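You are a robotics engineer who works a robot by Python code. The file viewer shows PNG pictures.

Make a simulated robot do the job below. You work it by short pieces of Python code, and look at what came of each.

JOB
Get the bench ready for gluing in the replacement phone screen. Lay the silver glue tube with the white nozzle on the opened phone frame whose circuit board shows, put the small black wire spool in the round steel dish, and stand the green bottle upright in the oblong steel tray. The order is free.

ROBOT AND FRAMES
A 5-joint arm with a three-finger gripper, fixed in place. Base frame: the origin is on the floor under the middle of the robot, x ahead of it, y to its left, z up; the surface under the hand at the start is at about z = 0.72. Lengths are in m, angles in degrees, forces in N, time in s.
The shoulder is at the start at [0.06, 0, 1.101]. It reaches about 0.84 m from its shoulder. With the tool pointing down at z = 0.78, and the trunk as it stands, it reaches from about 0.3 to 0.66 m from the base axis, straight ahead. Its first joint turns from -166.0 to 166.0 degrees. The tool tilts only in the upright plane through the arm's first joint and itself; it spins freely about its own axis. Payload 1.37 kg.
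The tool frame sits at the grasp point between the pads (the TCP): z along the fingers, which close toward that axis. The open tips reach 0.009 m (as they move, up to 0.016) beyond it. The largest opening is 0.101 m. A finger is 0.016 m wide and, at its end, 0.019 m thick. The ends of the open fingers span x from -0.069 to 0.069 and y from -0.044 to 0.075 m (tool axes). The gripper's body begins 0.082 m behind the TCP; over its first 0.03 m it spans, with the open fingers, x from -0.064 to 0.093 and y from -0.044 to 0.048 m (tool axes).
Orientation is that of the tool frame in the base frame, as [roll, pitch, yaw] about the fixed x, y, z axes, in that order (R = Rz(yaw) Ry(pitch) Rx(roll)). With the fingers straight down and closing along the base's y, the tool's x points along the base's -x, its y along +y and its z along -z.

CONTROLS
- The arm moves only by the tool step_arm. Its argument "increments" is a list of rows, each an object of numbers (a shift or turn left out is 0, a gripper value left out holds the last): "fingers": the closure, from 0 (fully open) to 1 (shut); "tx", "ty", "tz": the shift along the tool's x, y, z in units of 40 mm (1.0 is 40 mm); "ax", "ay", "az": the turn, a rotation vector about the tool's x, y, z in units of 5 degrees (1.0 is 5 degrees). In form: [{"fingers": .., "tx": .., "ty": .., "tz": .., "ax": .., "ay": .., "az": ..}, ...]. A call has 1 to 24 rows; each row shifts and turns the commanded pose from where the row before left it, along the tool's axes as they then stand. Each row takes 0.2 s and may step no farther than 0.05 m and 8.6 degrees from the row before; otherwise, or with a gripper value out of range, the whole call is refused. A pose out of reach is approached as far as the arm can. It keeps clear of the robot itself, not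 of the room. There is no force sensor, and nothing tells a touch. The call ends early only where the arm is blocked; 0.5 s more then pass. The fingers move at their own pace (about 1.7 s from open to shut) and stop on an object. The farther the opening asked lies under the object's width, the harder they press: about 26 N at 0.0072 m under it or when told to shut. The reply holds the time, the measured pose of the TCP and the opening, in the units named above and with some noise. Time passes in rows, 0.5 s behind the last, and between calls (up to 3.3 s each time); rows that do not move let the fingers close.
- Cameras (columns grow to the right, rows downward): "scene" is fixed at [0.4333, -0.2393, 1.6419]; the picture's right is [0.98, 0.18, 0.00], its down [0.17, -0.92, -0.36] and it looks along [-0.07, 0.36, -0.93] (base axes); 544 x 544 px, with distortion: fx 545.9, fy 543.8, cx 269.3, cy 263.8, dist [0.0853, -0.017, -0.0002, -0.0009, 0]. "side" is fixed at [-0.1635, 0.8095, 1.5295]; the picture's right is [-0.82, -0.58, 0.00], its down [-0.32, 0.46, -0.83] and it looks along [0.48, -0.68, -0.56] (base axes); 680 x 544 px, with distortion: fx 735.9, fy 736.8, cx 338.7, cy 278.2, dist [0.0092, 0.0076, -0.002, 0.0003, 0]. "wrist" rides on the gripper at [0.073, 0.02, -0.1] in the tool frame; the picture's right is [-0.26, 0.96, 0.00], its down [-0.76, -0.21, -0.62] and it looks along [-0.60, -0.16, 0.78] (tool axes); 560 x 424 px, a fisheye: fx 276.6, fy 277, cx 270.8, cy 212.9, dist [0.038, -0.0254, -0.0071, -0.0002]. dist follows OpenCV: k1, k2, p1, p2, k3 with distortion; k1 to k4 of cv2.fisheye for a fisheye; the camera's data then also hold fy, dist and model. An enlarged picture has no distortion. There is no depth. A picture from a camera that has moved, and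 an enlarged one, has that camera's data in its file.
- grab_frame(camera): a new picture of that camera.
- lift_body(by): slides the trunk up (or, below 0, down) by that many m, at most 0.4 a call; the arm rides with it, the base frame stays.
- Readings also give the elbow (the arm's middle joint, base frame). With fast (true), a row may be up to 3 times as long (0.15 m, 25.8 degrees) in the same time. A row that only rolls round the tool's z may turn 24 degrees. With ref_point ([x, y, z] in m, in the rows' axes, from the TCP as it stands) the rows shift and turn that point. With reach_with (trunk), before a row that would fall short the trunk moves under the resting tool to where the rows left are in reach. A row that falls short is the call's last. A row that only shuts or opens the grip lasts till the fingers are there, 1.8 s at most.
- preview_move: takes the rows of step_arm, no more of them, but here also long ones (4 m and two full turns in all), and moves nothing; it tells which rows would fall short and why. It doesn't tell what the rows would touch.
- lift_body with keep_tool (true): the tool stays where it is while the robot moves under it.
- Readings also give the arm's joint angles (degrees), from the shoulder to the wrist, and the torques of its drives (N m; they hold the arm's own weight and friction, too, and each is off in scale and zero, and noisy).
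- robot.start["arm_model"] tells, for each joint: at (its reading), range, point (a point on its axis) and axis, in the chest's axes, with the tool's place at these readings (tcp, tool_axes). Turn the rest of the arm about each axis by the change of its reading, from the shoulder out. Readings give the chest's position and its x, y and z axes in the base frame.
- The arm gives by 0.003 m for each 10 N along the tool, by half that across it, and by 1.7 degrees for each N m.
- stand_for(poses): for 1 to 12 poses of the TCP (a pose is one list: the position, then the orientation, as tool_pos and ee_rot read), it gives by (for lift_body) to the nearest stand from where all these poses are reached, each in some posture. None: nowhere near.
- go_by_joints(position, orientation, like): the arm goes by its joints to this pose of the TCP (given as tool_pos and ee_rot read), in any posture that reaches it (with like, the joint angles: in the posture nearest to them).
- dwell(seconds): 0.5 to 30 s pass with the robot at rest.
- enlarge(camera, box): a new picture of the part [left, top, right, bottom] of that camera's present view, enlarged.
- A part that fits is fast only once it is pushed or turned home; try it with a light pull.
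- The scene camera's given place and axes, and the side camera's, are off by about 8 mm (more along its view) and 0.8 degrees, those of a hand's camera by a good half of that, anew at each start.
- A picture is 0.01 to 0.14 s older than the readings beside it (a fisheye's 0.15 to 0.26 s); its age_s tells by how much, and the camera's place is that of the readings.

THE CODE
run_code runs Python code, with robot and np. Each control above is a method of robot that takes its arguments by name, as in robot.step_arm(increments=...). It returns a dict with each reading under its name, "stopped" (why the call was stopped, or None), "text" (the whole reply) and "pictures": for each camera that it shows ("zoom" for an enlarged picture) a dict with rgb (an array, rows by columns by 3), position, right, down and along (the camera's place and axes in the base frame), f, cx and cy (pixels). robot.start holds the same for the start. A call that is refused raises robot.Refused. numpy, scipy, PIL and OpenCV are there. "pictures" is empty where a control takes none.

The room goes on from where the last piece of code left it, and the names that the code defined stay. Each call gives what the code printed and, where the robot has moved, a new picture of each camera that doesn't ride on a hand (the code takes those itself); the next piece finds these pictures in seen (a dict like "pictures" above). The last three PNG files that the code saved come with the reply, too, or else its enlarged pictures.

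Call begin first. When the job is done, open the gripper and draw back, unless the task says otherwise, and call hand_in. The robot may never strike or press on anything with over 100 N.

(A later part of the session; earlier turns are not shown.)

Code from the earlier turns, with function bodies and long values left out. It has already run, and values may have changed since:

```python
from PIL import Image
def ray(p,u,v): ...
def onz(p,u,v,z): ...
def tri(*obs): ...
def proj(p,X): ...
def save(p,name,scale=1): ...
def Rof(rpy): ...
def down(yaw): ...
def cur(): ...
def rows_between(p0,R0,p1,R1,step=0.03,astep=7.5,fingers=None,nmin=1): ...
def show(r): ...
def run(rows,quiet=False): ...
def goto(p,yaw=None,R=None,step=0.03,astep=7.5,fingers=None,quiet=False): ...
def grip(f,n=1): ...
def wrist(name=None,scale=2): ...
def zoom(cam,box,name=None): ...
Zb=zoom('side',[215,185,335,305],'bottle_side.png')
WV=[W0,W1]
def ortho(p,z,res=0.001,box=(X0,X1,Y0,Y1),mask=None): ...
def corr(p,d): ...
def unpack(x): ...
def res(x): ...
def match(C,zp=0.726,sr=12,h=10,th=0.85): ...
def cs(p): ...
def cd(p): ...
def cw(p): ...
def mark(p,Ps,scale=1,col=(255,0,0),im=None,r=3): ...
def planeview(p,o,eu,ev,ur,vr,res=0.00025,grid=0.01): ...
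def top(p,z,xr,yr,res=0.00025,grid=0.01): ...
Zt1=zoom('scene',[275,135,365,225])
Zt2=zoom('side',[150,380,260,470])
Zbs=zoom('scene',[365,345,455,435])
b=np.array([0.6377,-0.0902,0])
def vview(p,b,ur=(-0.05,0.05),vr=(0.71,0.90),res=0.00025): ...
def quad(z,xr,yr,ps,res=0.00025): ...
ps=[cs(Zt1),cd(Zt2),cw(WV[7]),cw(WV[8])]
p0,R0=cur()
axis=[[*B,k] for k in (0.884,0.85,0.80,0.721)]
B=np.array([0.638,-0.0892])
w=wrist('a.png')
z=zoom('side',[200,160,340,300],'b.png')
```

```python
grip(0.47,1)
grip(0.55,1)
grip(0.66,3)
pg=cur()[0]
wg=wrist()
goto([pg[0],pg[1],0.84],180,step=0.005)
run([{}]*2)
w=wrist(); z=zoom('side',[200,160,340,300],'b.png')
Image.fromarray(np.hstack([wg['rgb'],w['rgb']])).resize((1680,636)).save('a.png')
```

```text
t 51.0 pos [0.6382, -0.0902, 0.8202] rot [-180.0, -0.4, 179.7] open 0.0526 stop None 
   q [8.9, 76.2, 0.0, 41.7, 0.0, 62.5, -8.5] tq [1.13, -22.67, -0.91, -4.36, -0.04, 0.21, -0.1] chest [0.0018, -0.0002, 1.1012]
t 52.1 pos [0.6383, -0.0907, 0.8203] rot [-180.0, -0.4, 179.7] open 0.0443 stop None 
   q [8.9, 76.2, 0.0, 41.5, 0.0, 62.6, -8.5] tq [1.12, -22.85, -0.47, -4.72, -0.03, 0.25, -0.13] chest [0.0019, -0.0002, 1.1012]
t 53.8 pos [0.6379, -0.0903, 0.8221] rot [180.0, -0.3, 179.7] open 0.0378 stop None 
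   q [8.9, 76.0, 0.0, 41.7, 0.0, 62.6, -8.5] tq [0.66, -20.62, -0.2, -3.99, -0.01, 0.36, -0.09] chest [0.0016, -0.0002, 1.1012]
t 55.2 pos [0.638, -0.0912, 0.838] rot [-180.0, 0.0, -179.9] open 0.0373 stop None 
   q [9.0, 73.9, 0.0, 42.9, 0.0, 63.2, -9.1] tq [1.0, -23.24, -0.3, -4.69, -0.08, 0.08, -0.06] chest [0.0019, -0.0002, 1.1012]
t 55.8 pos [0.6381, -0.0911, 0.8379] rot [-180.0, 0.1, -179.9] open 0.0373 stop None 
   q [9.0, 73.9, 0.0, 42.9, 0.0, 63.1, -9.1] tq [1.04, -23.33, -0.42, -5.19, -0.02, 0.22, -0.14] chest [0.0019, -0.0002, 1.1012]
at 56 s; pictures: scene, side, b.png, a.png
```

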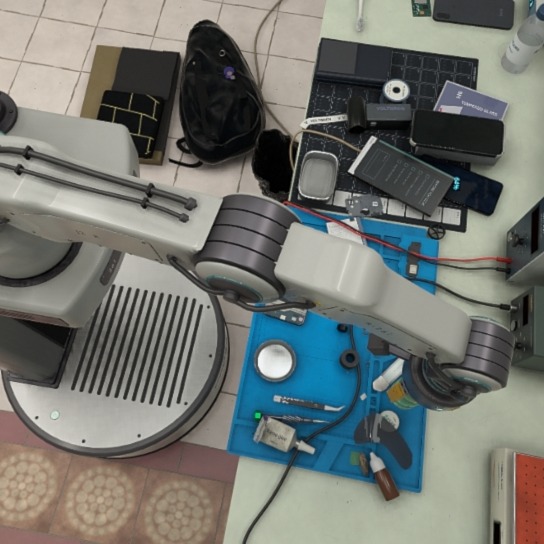

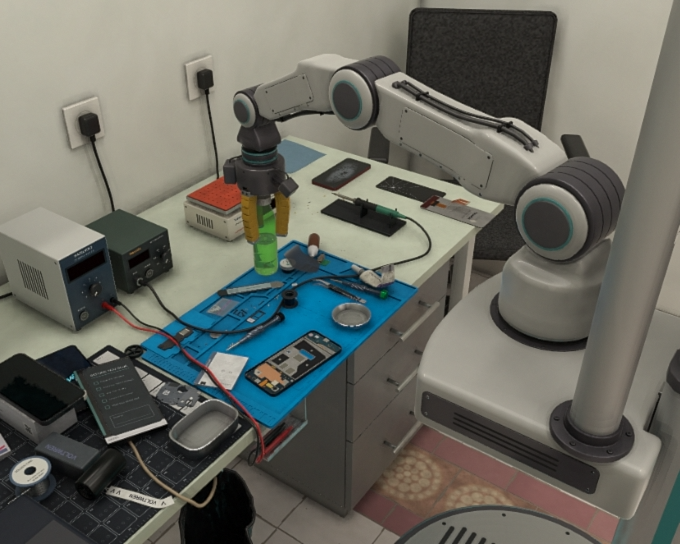

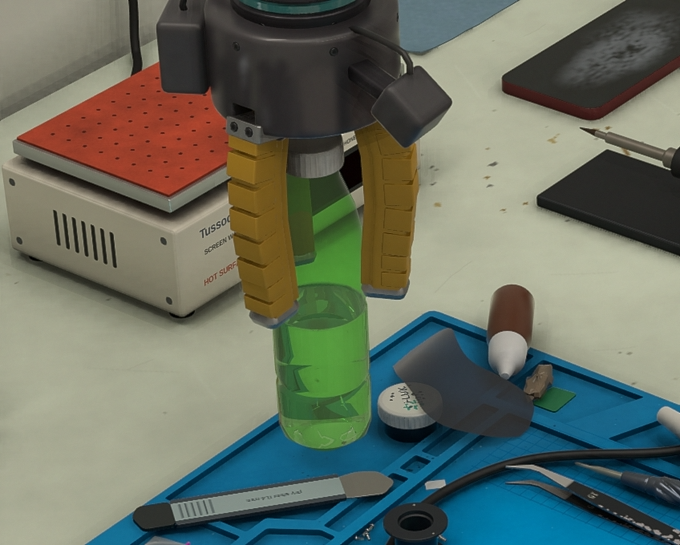

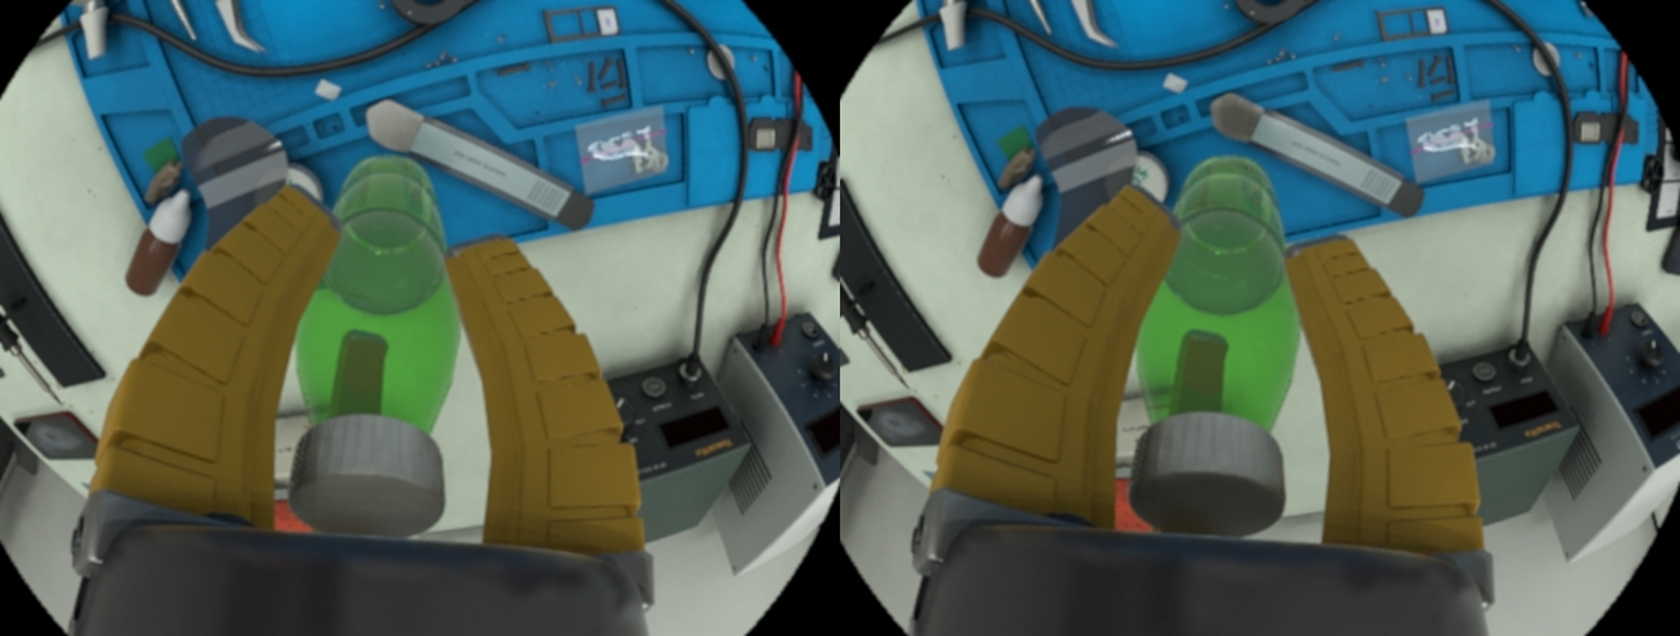

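```python
goto([0.635,-0.089,0.905],180,step=0.012)
goto([0.47,0.12,0.905],180,step=0.02)
TR=np.array([0.4445,0.286])
goto([*TR,0.90],180,step=0.02)
goto([*TR,0.862],180,step=0.008)
run([{}]*3)
w=wrist(); z=zoom('side',[110,270,300,470]); z2=zoom('scene',[255,90,385,220])
tp=cur()[0]
axis=[[tp[0],tp[1],tp[2]-k] for k in (0,0.05,0.101)]
th=np.linspace(0,2*np.pi,24)
circ=[[tp[0]+0.0232*np.cos(t),tp[1]+0.0232*np.sin(t),tp[2]-0.097] for t in th]
mark(cw(w),axis+circ,2,r=2).save('a.png'); mark(cd(z),axis+circ,1.3,r=2).save('b.png'); mark(cs(z2),axis+circ,1.3,r=2).save('c.png')
```

```text
t 57.6 pos [0.6341, -0.0898, 0.9049] rot [-180.0, 0.1, -179.9] open 0.0373 stop None 
   q [8.9, 66.3, 0.0, 45.3, 0.0, 68.4, -9.0] tq [1.33, -23.19, -0.74, -4.86, 0.02, 0.29, -0.13] chest [0.0019, -0.0002, 1.1012]
t 60.9 pos [0.4713, 0.1212, 0.9095] rot [-179.9, 0.0, -179.9] open 0.0373 stop None 
   q [-16.3, 40.3, 0.0, 103.5, 0.0, 36.3, 16.3] tq [1.4, -17.04, -0.48, -3.34, -0.07, 0.07, -0.19] chest [0.0006, 0.0015, 1.1016]
t 63.1 pos [0.4433, 0.2863, 0.9001] rot [179.8, 0.4, 179.6] open 0.0373 stop None 
   q [-36.7, 47.2, 0.0, 89.6, 0.0, 42.7, 37.1] tq [1.43, -20.03, -0.49, -3.75, -0.03, 0.07, -0.17] chest [0.0005, 0.0025, 1.1015]
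t 64.6 pos [0.4465, 0.2871, 0.8639] rot [-179.9, -0.1, 180.0] open 0.0373 stop None 
   q [-36.5, 52.0, 0.0, 88.8, 0.0, 39.3, 36.5] tq [0.76, -20.26, -0.55, -3.59, -0.11, 0.08, -0.11] chest [0.0006, 0.0023, 1.1015]
t 65.3 pos [0.4461, 0.2869, 0.8638] rot [-179.8, -0.1, 180.0] open 0.0373 stop None 
   q [-36.5, 52.0, 0.0, 88.9, 0.0, 39.3, 36.5] tq [1.32, -19.94, -0.53, -3.98, -0.05, 0.17, -0.1] chest [0.0006, 0.0023, 1.1015]
at 65 s; pictures: scene, side, a.png, b.png, c.png
```

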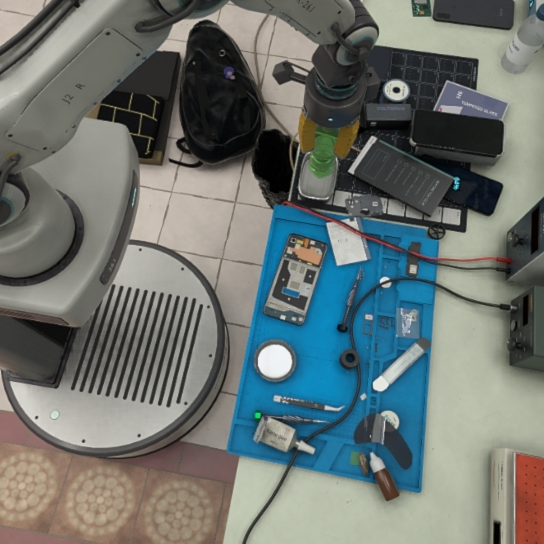

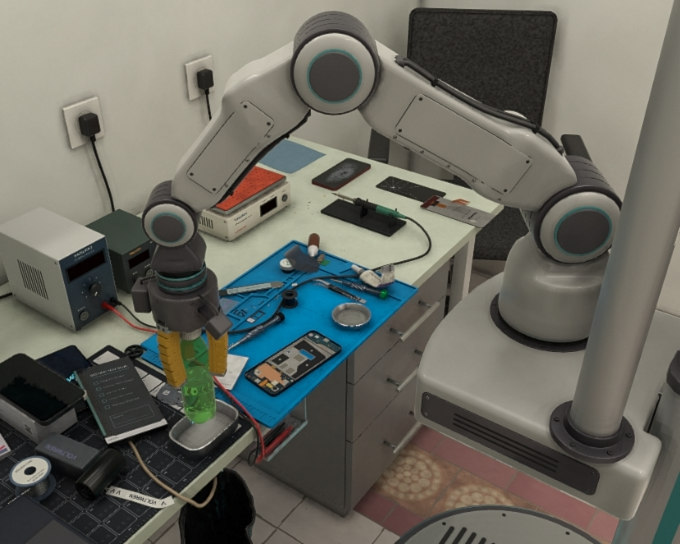

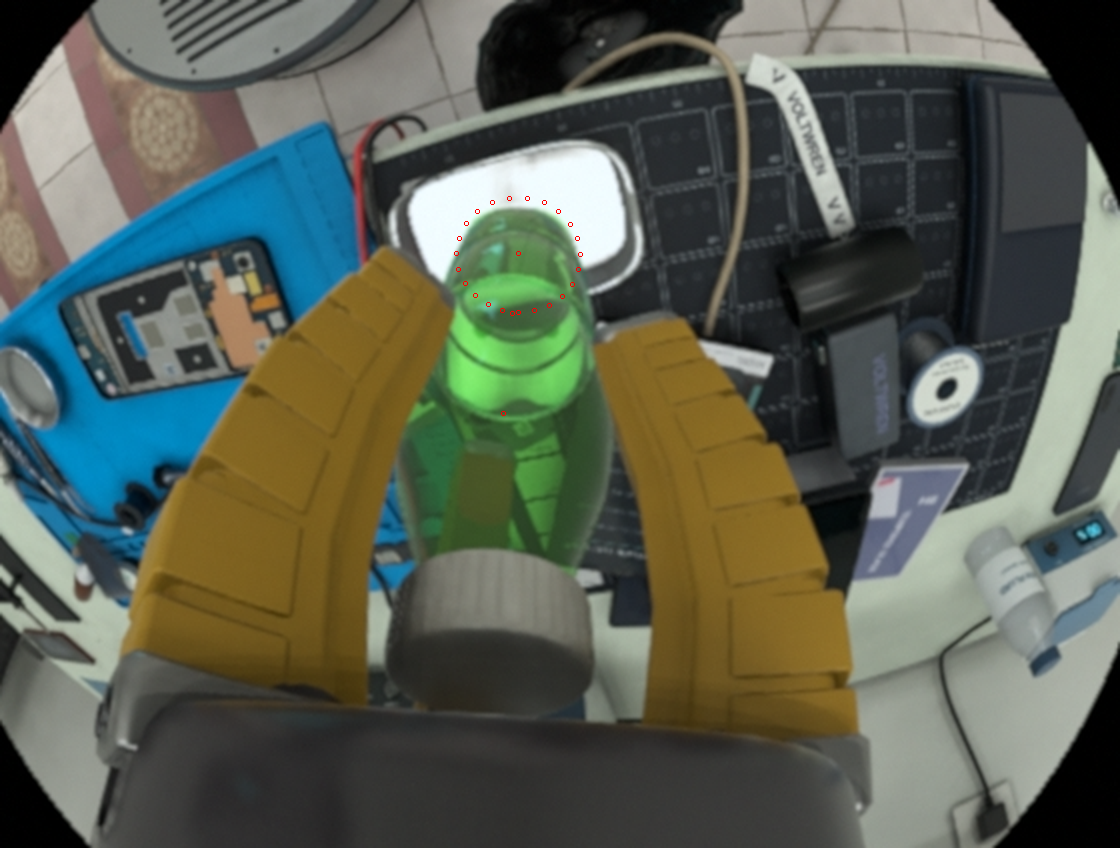

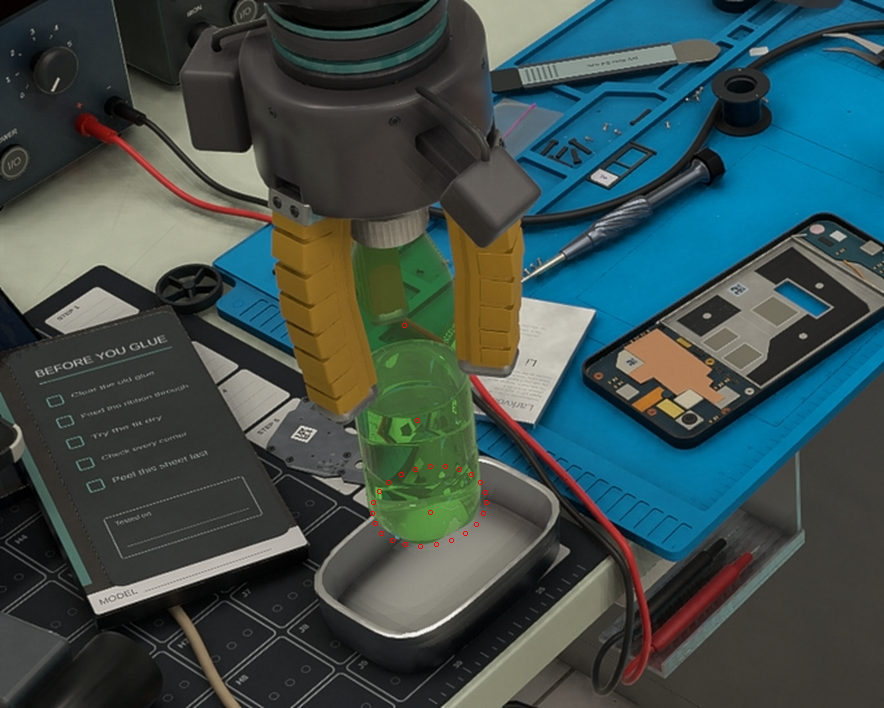

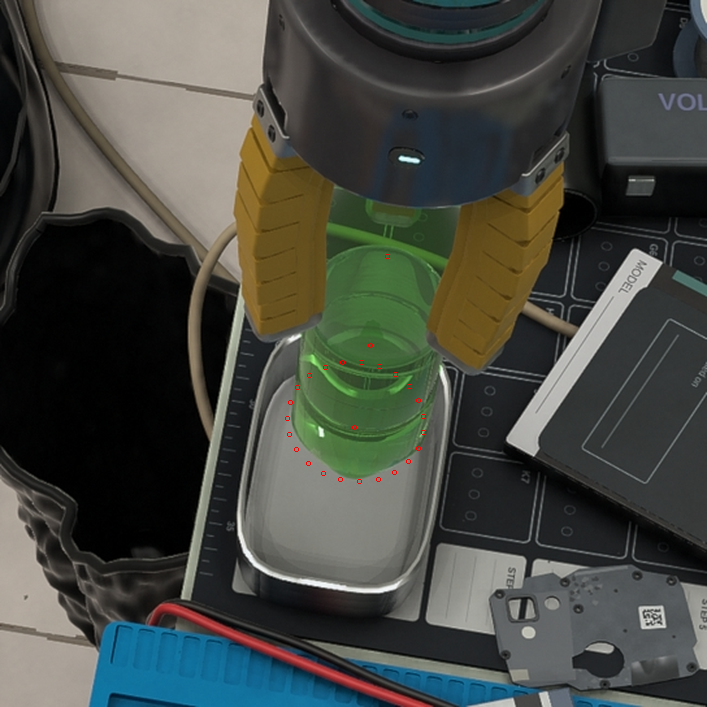

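```python
TR=np.array([0.4438,0.286])
goto([*TR,0.850],180,step=0.005)
goto([*TR,0.832],180,step=0.004)
run([{}]*2)
def tq(n=4):
    a=[];ps=[]
    for i in range(n):
        r=run([{}],quiet=True);a.append(r['joint torques']);ps.append(r['tool_pos'])
    print('mean pos',np.mean(ps,0),'tq',np.mean(a,0),'open',r['opening'])
tq()
ims=[zoom('side',[155,370,255,470])['rgb']]
for k in range(4):
    run([{'tz':0.0025/0.04},{}],quiet=True); tq(3)
    ims.append(zoom('side',[155,370,255,470])['rgb'])
Image.fromarray(np.hstack([i[:,60:-60] for i in (ims[0],ims[2],ims[4])])).save('a.png')
```

```text
t 66.3 pos [0.4425, 0.2863, 0.8487] rot [-179.8, -0.1, -179.9] open 0.0373 stop None 
   q [-36.6, 53.4, 0.0, 89.7, 0.0, 37.0, 36.6] tq [1.15, -19.6, -0.73, -3.72, -0.04, 0.09, -0.17] chest [0.0006, 0.0024, 1.1015]
t 67.5 pos [0.4456, 0.2855, 0.8322] rot [179.7, 0.3, -180.0] open 0.0373 stop None 
   q [-36.5, 55.2, 0.0, 90.0, 0.0, 34.3, 36.4] tq [1.1, -19.94, -0.46, -3.38, -0.08, 0.14, -0.15] chest [0.0007, 0.0024, 1.1015]
t 68.0 pos [0.4454, 0.2854, 0.8325] rot [179.7, 0.3, -180.0] open 0.0373 stop None 
   q [-36.5, 55.2, 0.0, 90.0, 0.0, 34.4, 36.4] tq [0.74, -20.35, -0.54, -3.52, -0.04, 0.2, -0.14] chest [0.0006, 0.0024, 1.1015]
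mean pos [0.4454 0.2854 0.8326] tq [  0.9575 -19.94    -0.6175  -3.6725  -0.01     0.1675  -0.145 ] open 0.0373
mean pos [0.4458 0.2862 0.8315] tq [  0.92   -20.1367  -0.6     -3.8     -0.0367   0.1667  -0.1533] open 0.0373
mean pos [0.4445 0.2866 0.8285] tq [  0.8833 -20.1767  -0.4733  -3.5067  -0.0467   0.1567  -0.0933] open 0.0373
mean pos [0.445  0.2854 0.8253] tq [  1.0133 -19.3967  -0.5367  -3.3267  -0.0433   0.1033  -0.1333] open 0.0373
mean pos [0.4448 0.2853 0.8251] tq [  0.7333 -16.8067  -0.4333  -2.5033  -0.0433   0.28    -0.12  ] open 0.0382
at 75 s; pictures: scene, side, a.png
```

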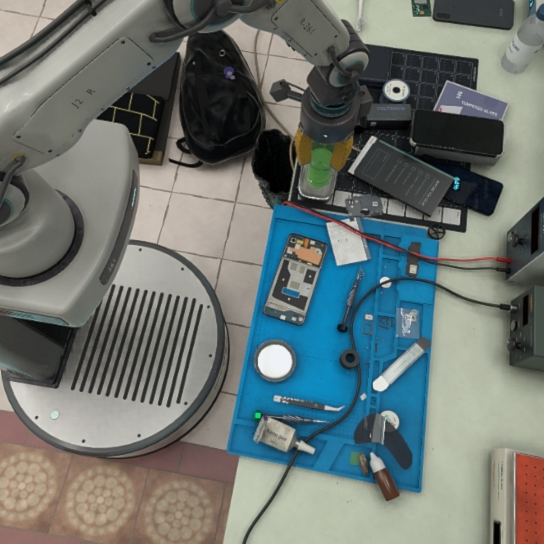

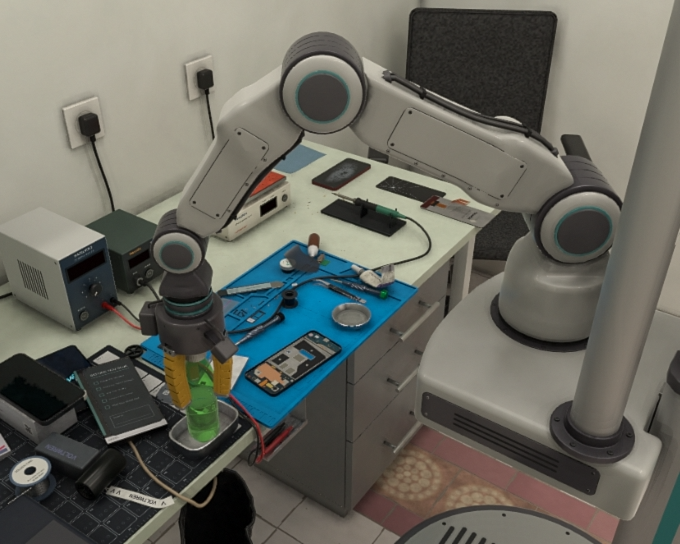

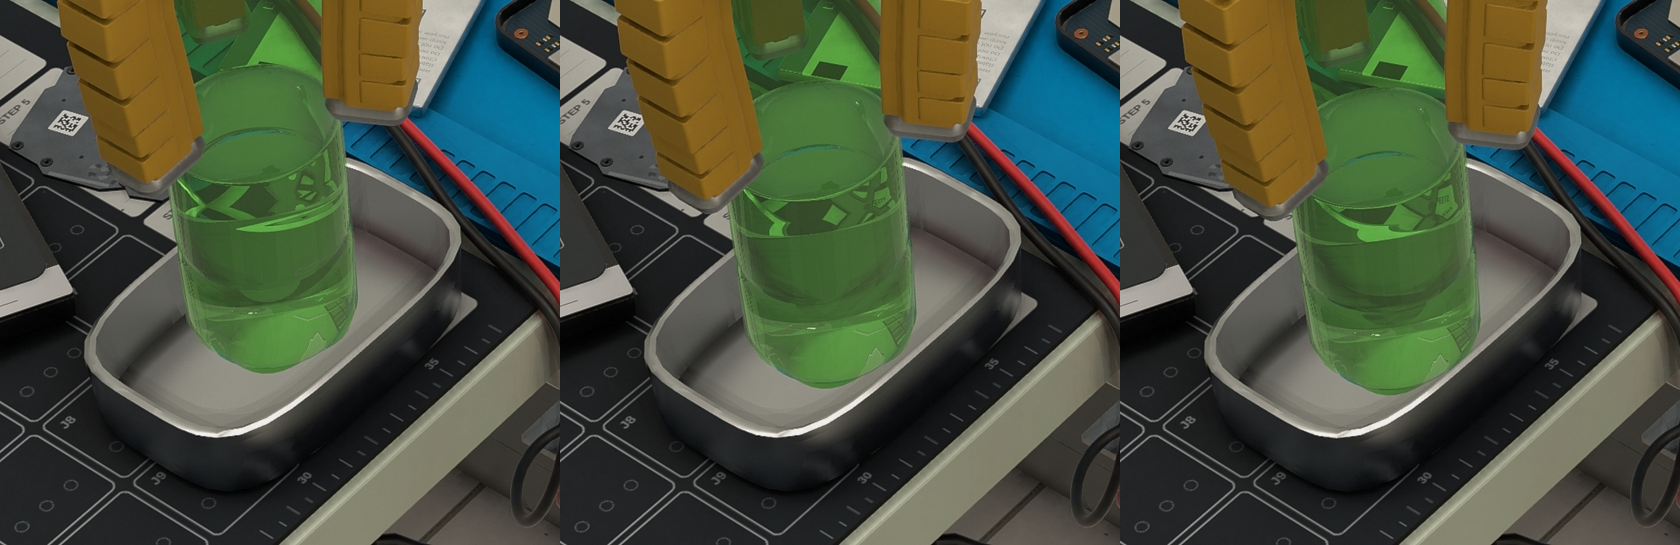

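```python
run([{'tz':-0.001/0.04},{}])
grip(0.60,1);grip(0.55,1);grip(0.48,1);grip(0.35,1);grip(0.1,2)
z=zoom('side',[130,300,290,470],'a.png')
p=cur()[0]
goto([p[0],p[1],0.87],180,step=0.01)
goto([p[0],p[1],0.945],180,step=0.02)
z=zoom('side',[130,300,290,470],'b.png')
w=wrist('c.png')
```

```text
t 75.7 pos [0.4449, 0.2853, 0.8252] rot [179.8, 0.3, -179.9] open 0.0382 stop None 
   q [-36.5, 56.2, 0.0, 89.8, 0.0, 33.5, 36.5] tq [0.41, -18.26, -0.44, -2.83, 0.0, 0.27, -0.11] chest [0.0004, 0.0022, 1.1015]
t 76.9 pos [0.4444, 0.2845, 0.8243] rot [179.8, 0.3, -179.9] open 0.0412 stop None 
   q [-36.5, 56.4, 0.0, 89.8, 0.0, 33.4, 36.4] tq [1.01, -19.19, -0.57, -3.14, -0.09, 0.25, -0.12] chest [0.0005, 0.0023, 1.1015]
t 78.0 pos [0.4439, 0.2849, 0.8243] rot [179.8, 0.3, 179.9] open 0.0445 stop None 
   q [-36.5, 56.4, 0.0, 89.8, 0.0, 33.5, 36.5] tq [1.43, -19.78, -0.55, -3.25, -0.08, 0.26, -0.18] chest [0.0006, 0.0023, 1.1015]
t 78.9 pos [0.4443, 0.2847, 0.8239] rot [179.8, 0.3, 179.9] open 0.0517 stop None 
   q [-36.5, 56.5, 0.0, 89.6, 0.0, 33.5, 36.4] tq [0.67, -19.15, -0.55, -3.47, -0.07, 0.2, -0.11] chest [0.0006, 0.0023, 1.1015]
t 79.9 pos [0.4437, 0.2851, 0.8243] rot [179.8, 0.2, 179.9] open 0.0644 stop None 
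   q [-36.5, 56.3, 0.0, 89.9, 0.0, 33.5, 36.5] tq [1.31, -19.24, -0.4, -3.34, 0.01, 0.16, -0.12] chest [0.0006, 0.0023, 1.1015]
t 81.5 pos [0.444, 0.285, 0.8239] rot [179.8, 0.2, 179.9] open 0.0889 stop None 
   q [-36.5, 56.4, 0.0, 89.8, 0.0, 33.6, 36.4] tq [1.01, -19.61, -0.21, -3.69, 0.0, 0.24, -0.16] chest [0.0006, 0.0023, 1.1015]
t 82.9 pos [0.4461, 0.2857, 0.8691] rot [179.8, 0.2, 179.9] open 0.0889 stop None 
   q [-36.5, 50.8, 0.0, 90.0, 0.0, 38.9, 36.4] tq [0.96, -18.87, -0.72, -3.88, -0.02, 0.33, -0.08] chest [0.0005, 0.0022, 1.1015]
t 84.1 pos [0.4441, 0.2846, 0.9473] rot [-179.8, 0.0, 180.0] open 0.0889 stop None 
   q [-36.4, 42.4, 0.0, 88.2, 0.0, 49.4, 36.3] tq [0.77, -17.66, 0.05, -4.11, -0.03, 0.33, -0.18] chest [0.0005, 0.0022, 1.1015]
at 84 s; pictures: scene, side, a.png, b.png, c.png
```

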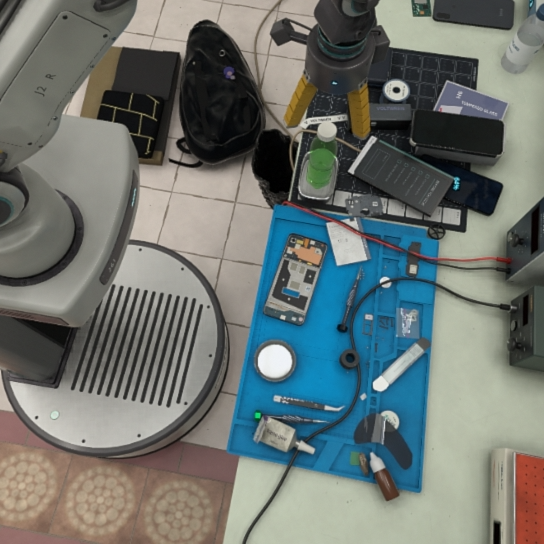

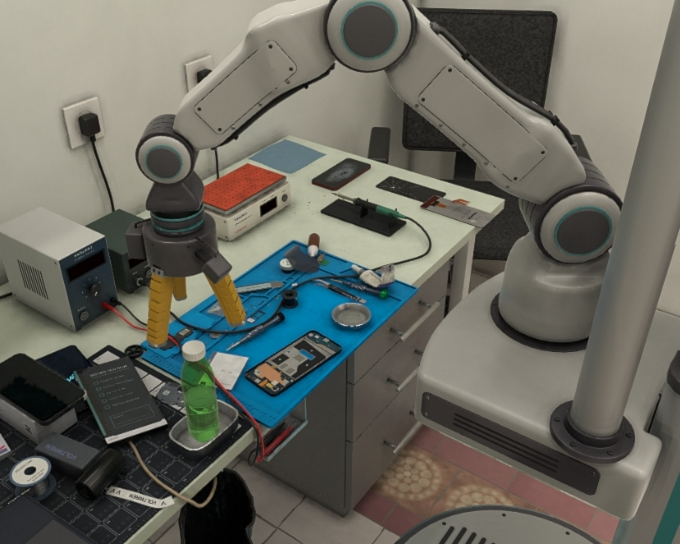

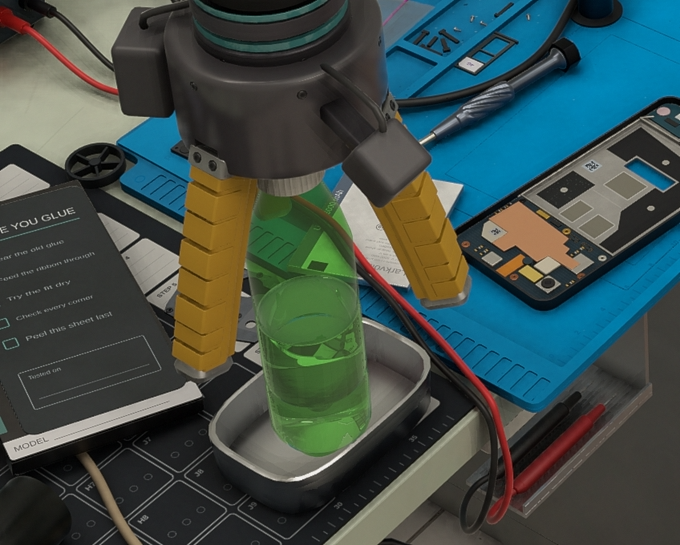

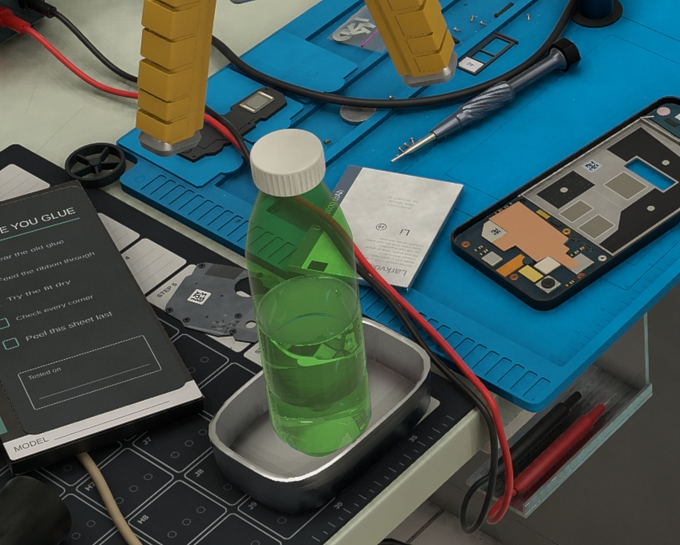

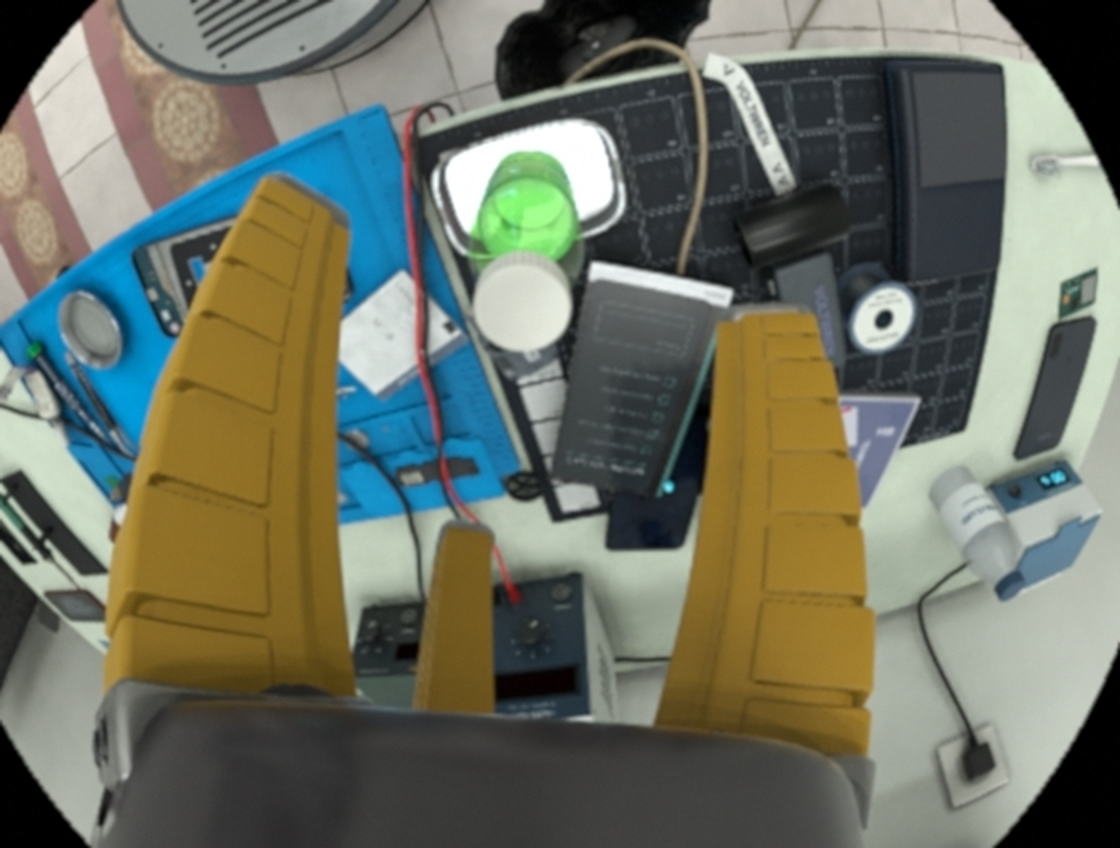

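```python
goto([0.47,0.10,0.95],190)
Zd1=zoom('scene',[230,315,320,405]); Zs1=zoom('scene',[305,315,395,405])
goto([0.548,-0.047,0.90],240,fingers=0.3)
Zd2=zoom('side',[305,270,395,360]); Zs2=zoom('side',[245,255,335,345])
goto([0.548,-0.047,0.80],240,step=0.02)
run([{}]*2)
Ws=wrist()
ps=[cs(Zd1),cd(Zd2),cw(WV[3]),cw(WV[4])]
Image.fromarray(np.vstack([quad(z,(0.38,0.48),(-0.12,-0.02),ps) for z in (0.734,0.722)])).save('dish.png')
ps=[cs(Zs1),cd(Zs2),cw(Ws),cw(WV[5])]
Image.fromarray(np.vstack([quad(z,(0.50,0.60),(-0.10,0.01),ps) for z in (0.744,0.723)])).save('spool.png')
Image.fromarray(np.hstack([Zd2['rgb'],Zs2['rgb']])).save('a.png')
```

```text
t 86.0 pos [0.4705, 0.0992, 0.9475] rot [-180.0, -0.3, -169.7] open 0.0889 stop None 
   q [-13.4, 35.2, 0.0, 103.4, 0.0, 41.7, 3.1] tq [1.25, -16.4, -0.65, -3.49, -0.02, 0.05, -0.05] chest [-0.0, 0.0012, 1.1009]
t 87.9 pos [0.5465, -0.0482, 0.8935] rot [179.3, -0.4, -120.1] open 0.0698 stop None 
   q [5.6, 50.1, 0.0, 84.9, 0.0, 45.7, -65.6] tq [0.3, -19.86, -0.52, -3.57, -0.06, 0.16, -0.14] chest [0.0002, 0.0008, 1.1009]
t 89.5 pos [0.5488, -0.0445, 0.8022] rot [-179.9, 0.1, -120.2] open 0.0698 stop None 
   q [5.3, 61.0, 0.0, 84.4, 0.0, 34.6, -65.2] tq [0.73, -20.77, -0.01, -2.87, -0.06, 0.09, -0.12] chest [0.0006, 0.0007, 1.1009]
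t 90.0 pos [0.5488, -0.0445, 0.8025] rot [-179.8, 0.1, -120.2] open 0.0698 stop None 
   q [5.3, 61.0, 0.0, 84.4, 0.0, 34.6, -65.2] tq [1.23, -20.58, -0.58, -3.26, 0.01, 0.21, -0.16] chest [0.0006, 0.0007, 1.1009]
at 90 s; pictures: scene, side, dish.png, spool.png, a.png
```

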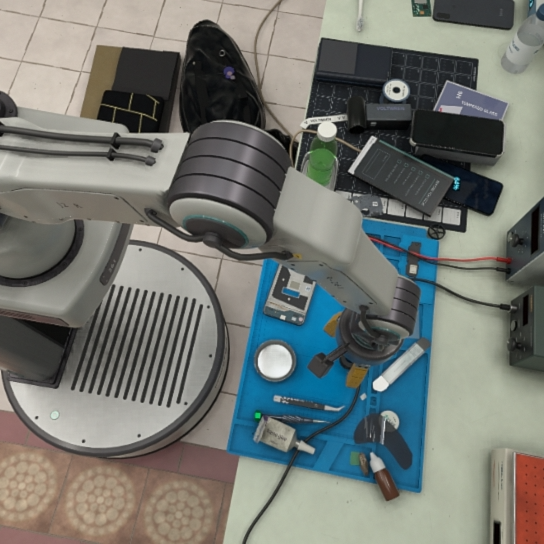

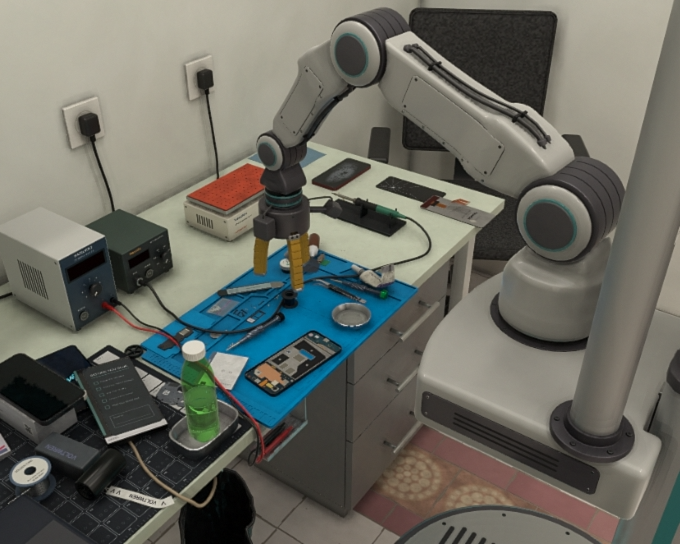

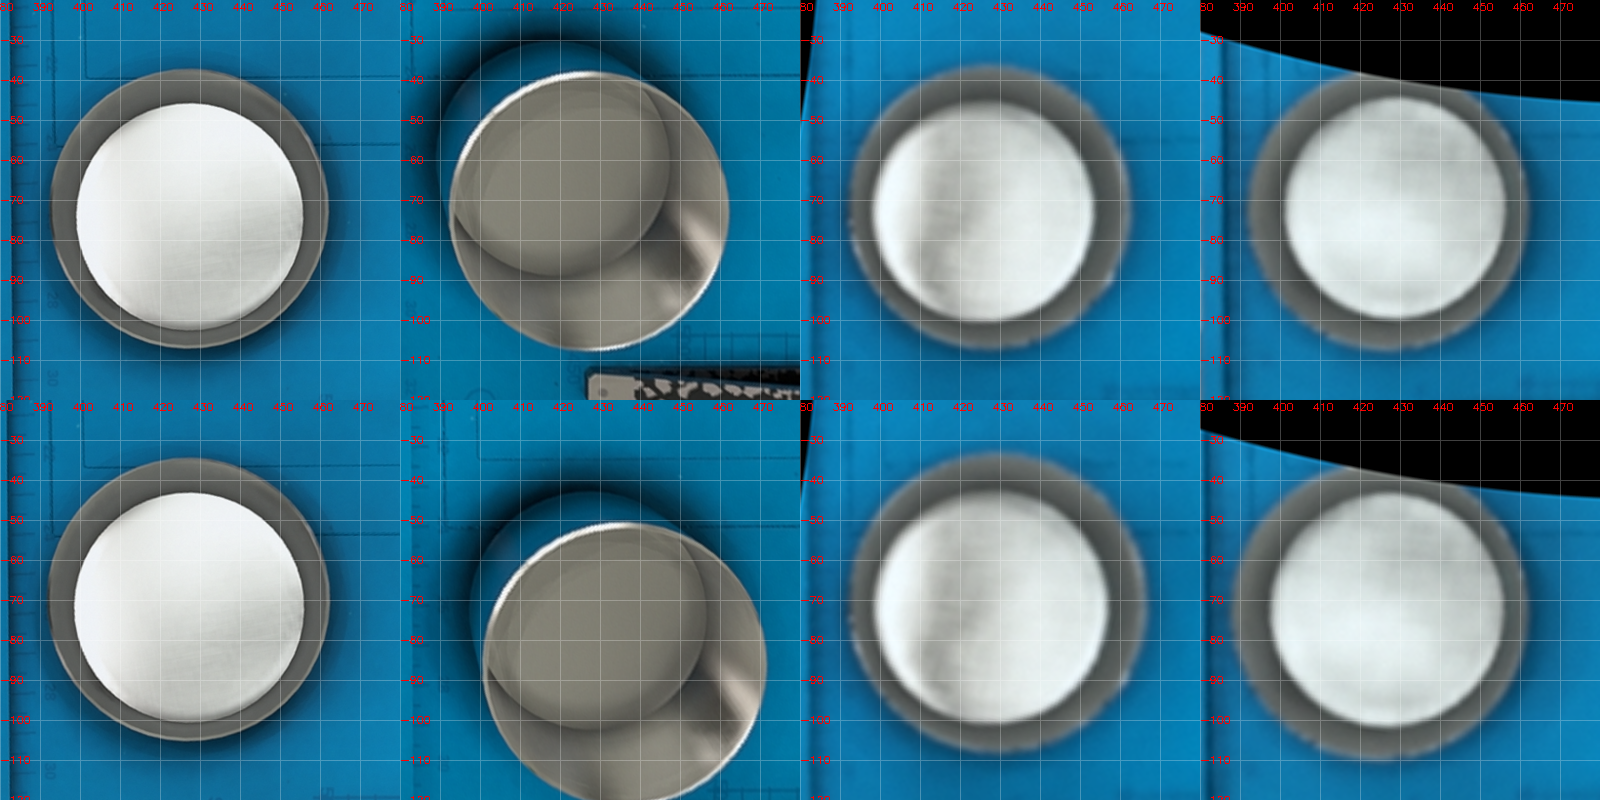

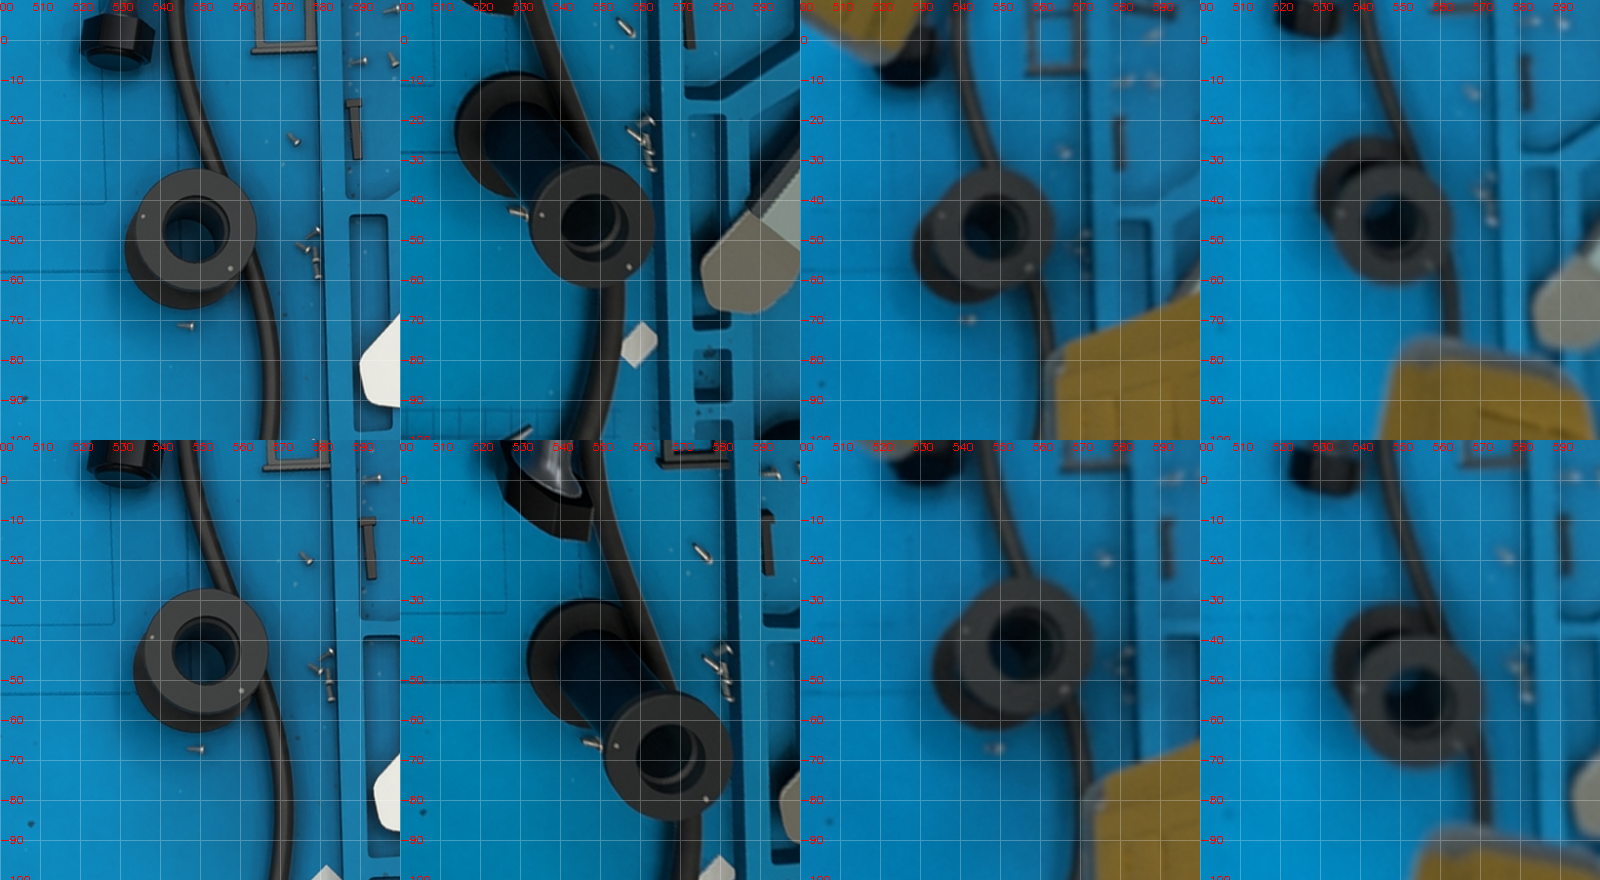

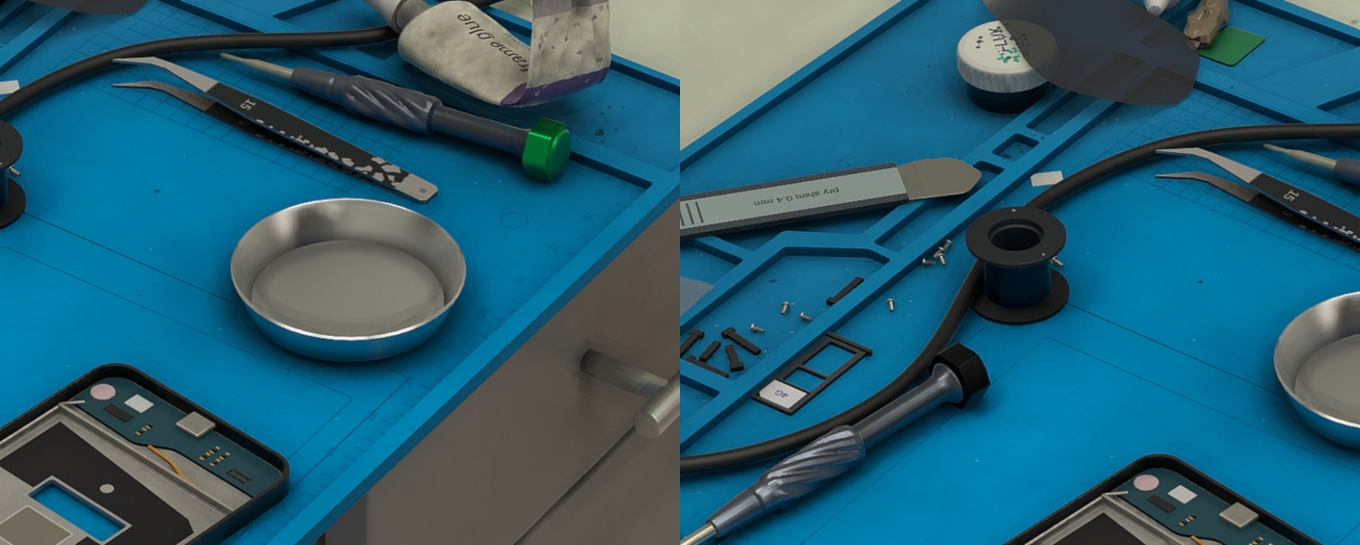

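```python
SP=np.array([0.5484,-0.0468])
grip(0.5,1)
goto([*SP,0.772],240,step=0.01)
goto([*SP,0.758],240,step=0.005)
tq(3)
p=cur()[0]
goto([*SP,0.751],240,step=0.004)
tq(3)
w=wrist('a.png'); z=zoom('side',[245,245,335,335],'b.png');z=zoom('scene',[305,315,395,405],'c.png')
```

```text
t 91.4 pos [0.5491, -0.0453, 0.802] rot [-179.9, 0.1, -120.2] open 0.0491 stop None 
   q [5.3, 60.9, 0.0, 84.5, 0.0, 34.5, -65.3] tq [0.82, -20.09, -0.65, -3.57, -0.08, 0.26, -0.12] chest [0.0006, 0.0007, 1.1009]
t 92.6 pos [0.5471, -0.0462, 0.7724] rot [-180.0, 0.0, -119.6] open 0.0491 stop None 
   q [5.3, 65.0, 0.0, 83.1, 0.0, 31.9, -65.7] tq [1.0, -20.76, -0.41, -2.87, -0.02, 0.12, -0.16] chest [0.0006, 0.0007, 1.1009]
t 93.7 pos [0.5496, -0.0462, 0.7573] rot [180.0, 0.0, -120.1] open 0.0491 stop None 
   q [5.3, 67.3, 0.0, 81.4, 0.0, 31.3, -65.2] tq [0.88, -20.98, -1.0, -2.81, 0.01, 0.08, -0.13] chest [0.0007, 0.0007, 1.1009]
mean pos [ 0.5492 -0.0463  0.7578] tq [  0.7533 -20.58    -0.3933  -3.24    -0.0333   0.18    -0.17  ] open 0.0491
t 95.8 pos [0.5484, -0.0466, 0.75] rot [180.0, 0.0, -120.1] open 0.0491 stop None 
   q [5.4, 68.2, 0.0, 81.2, 0.0, 30.6, -65.3] tq [0.78, -21.05, -0.22, -2.86, -0.01, 0.2, -0.16] chest [0.0007, 0.0007, 1.1009]
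mean pos [ 0.5484 -0.0466  0.7503] tq [  1.0933 -20.55    -0.41    -3.16    -0.0033   0.1833  -0.14  ] open 0.0491
at 97 s; pictures: scene, side, a.png, b.png, c.png
```

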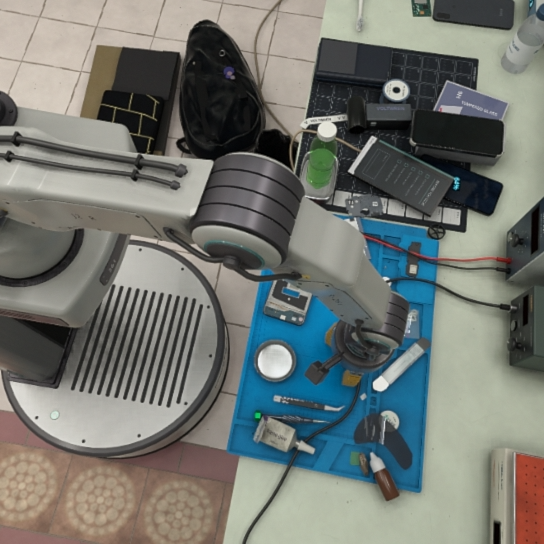

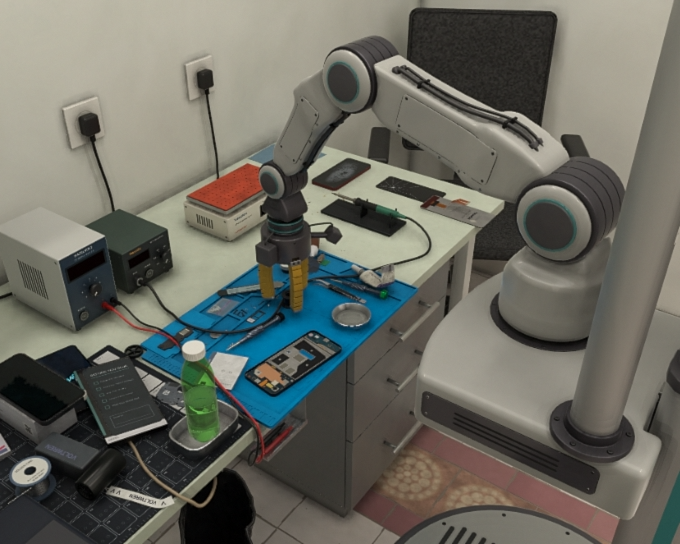

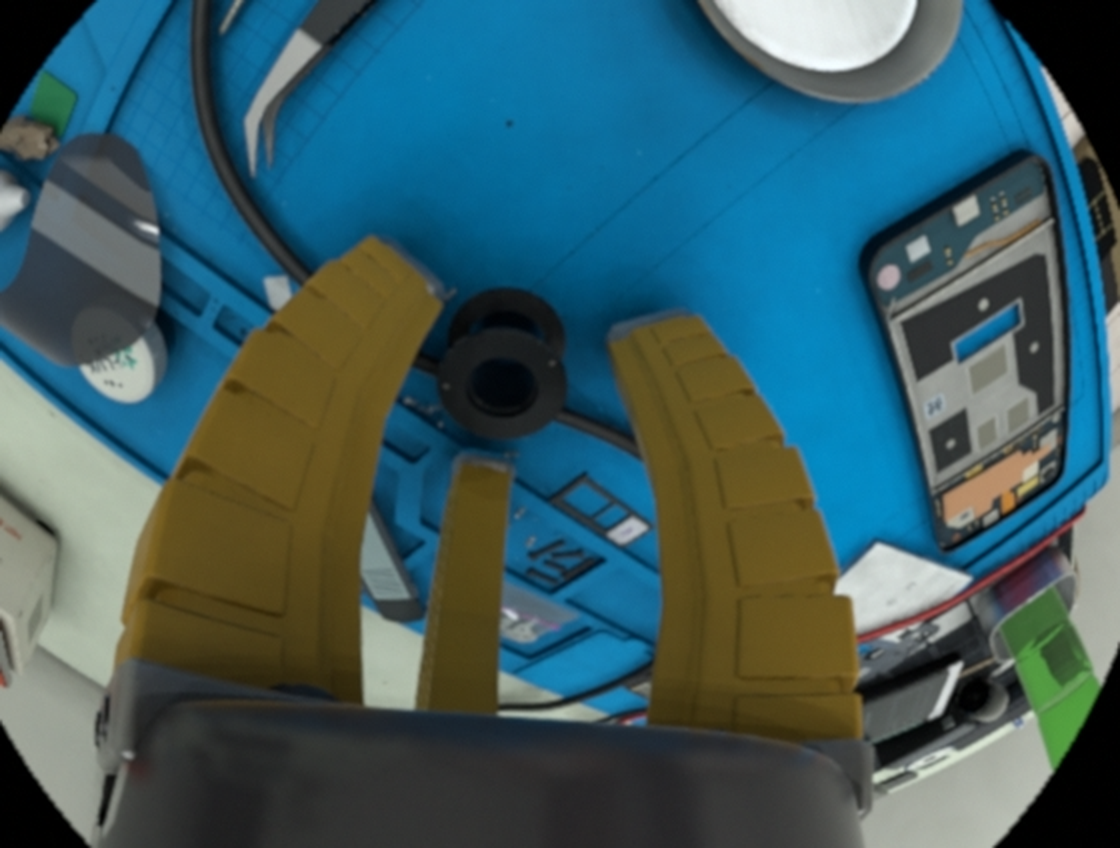

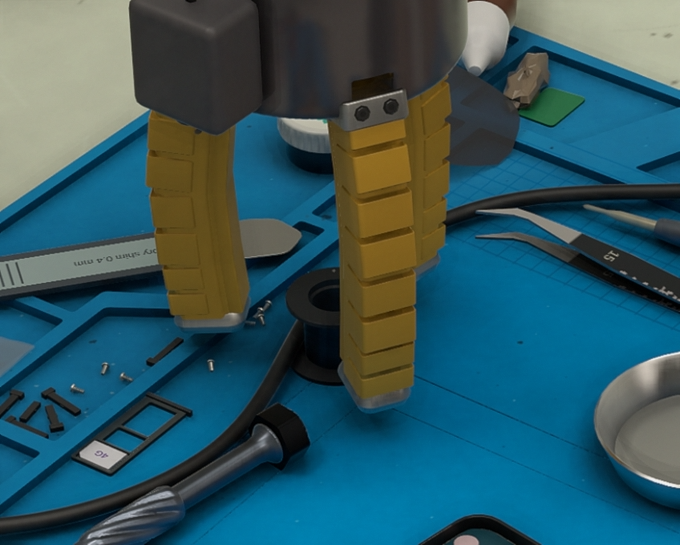

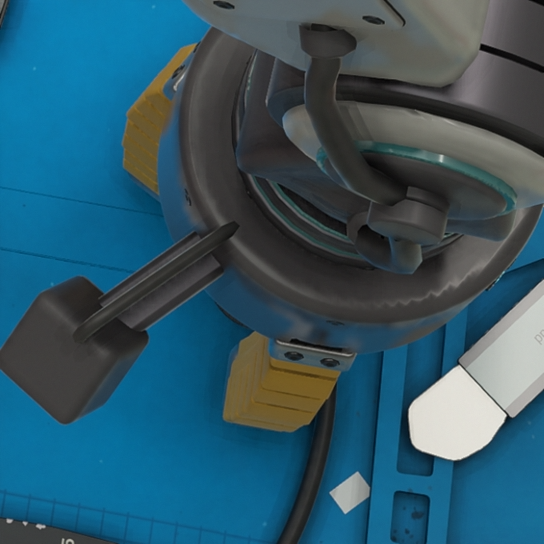

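```python
grip(0.64,1);grip(0.71,1);grip(0.78,2)
tq(2)
w=wrist('a.png'); z=zoom('side',[245,245,335,335],'b.png')
```

```text
t 98.1 pos [0.5487, -0.0461, 0.75] rot [180.0, 0.0, -120.1] open 0.035 stop None 
   q [5.4, 68.2, 0.0, 81.1, 0.0, 30.7, -65.3] tq [0.92, -20.61, -0.54, -3.26, 0.0, 0.24, -0.15] chest [0.0007, 0.0007, 1.1009]
t 99.0 pos [0.5485, -0.0466, 0.7504] rot [180.0, -0.1, -120.1] open 0.0288 stop None 
   q [5.4, 68.2, 0.0, 81.1, 0.0, 30.8, -65.3] tq [1.05, -20.67, -0.32, -3.38, -0.01, 0.17, -0.12] chest [0.0007, 0.0007, 1.1009]
t 100.5 pos [0.5489, -0.0462, 0.7505] rot [180.0, 0.0, -120.1] open 0.0248 stop None 
   q [5.4, 68.2, 0.0, 81.0, 0.0, 30.8, -65.3] tq [1.0, -19.53, -0.6, -3.0, -0.01, 0.22, -0.14] chest [0.0006, 0.0007, 1.1009]
mean pos [ 0.5489 -0.0462  0.7505] tq [  0.9   -19.545  -0.37   -2.805  -0.04    0.275  -0.1  ] open 0.0248
at 101 s; pictures: scene, side, a.png, b.png
```

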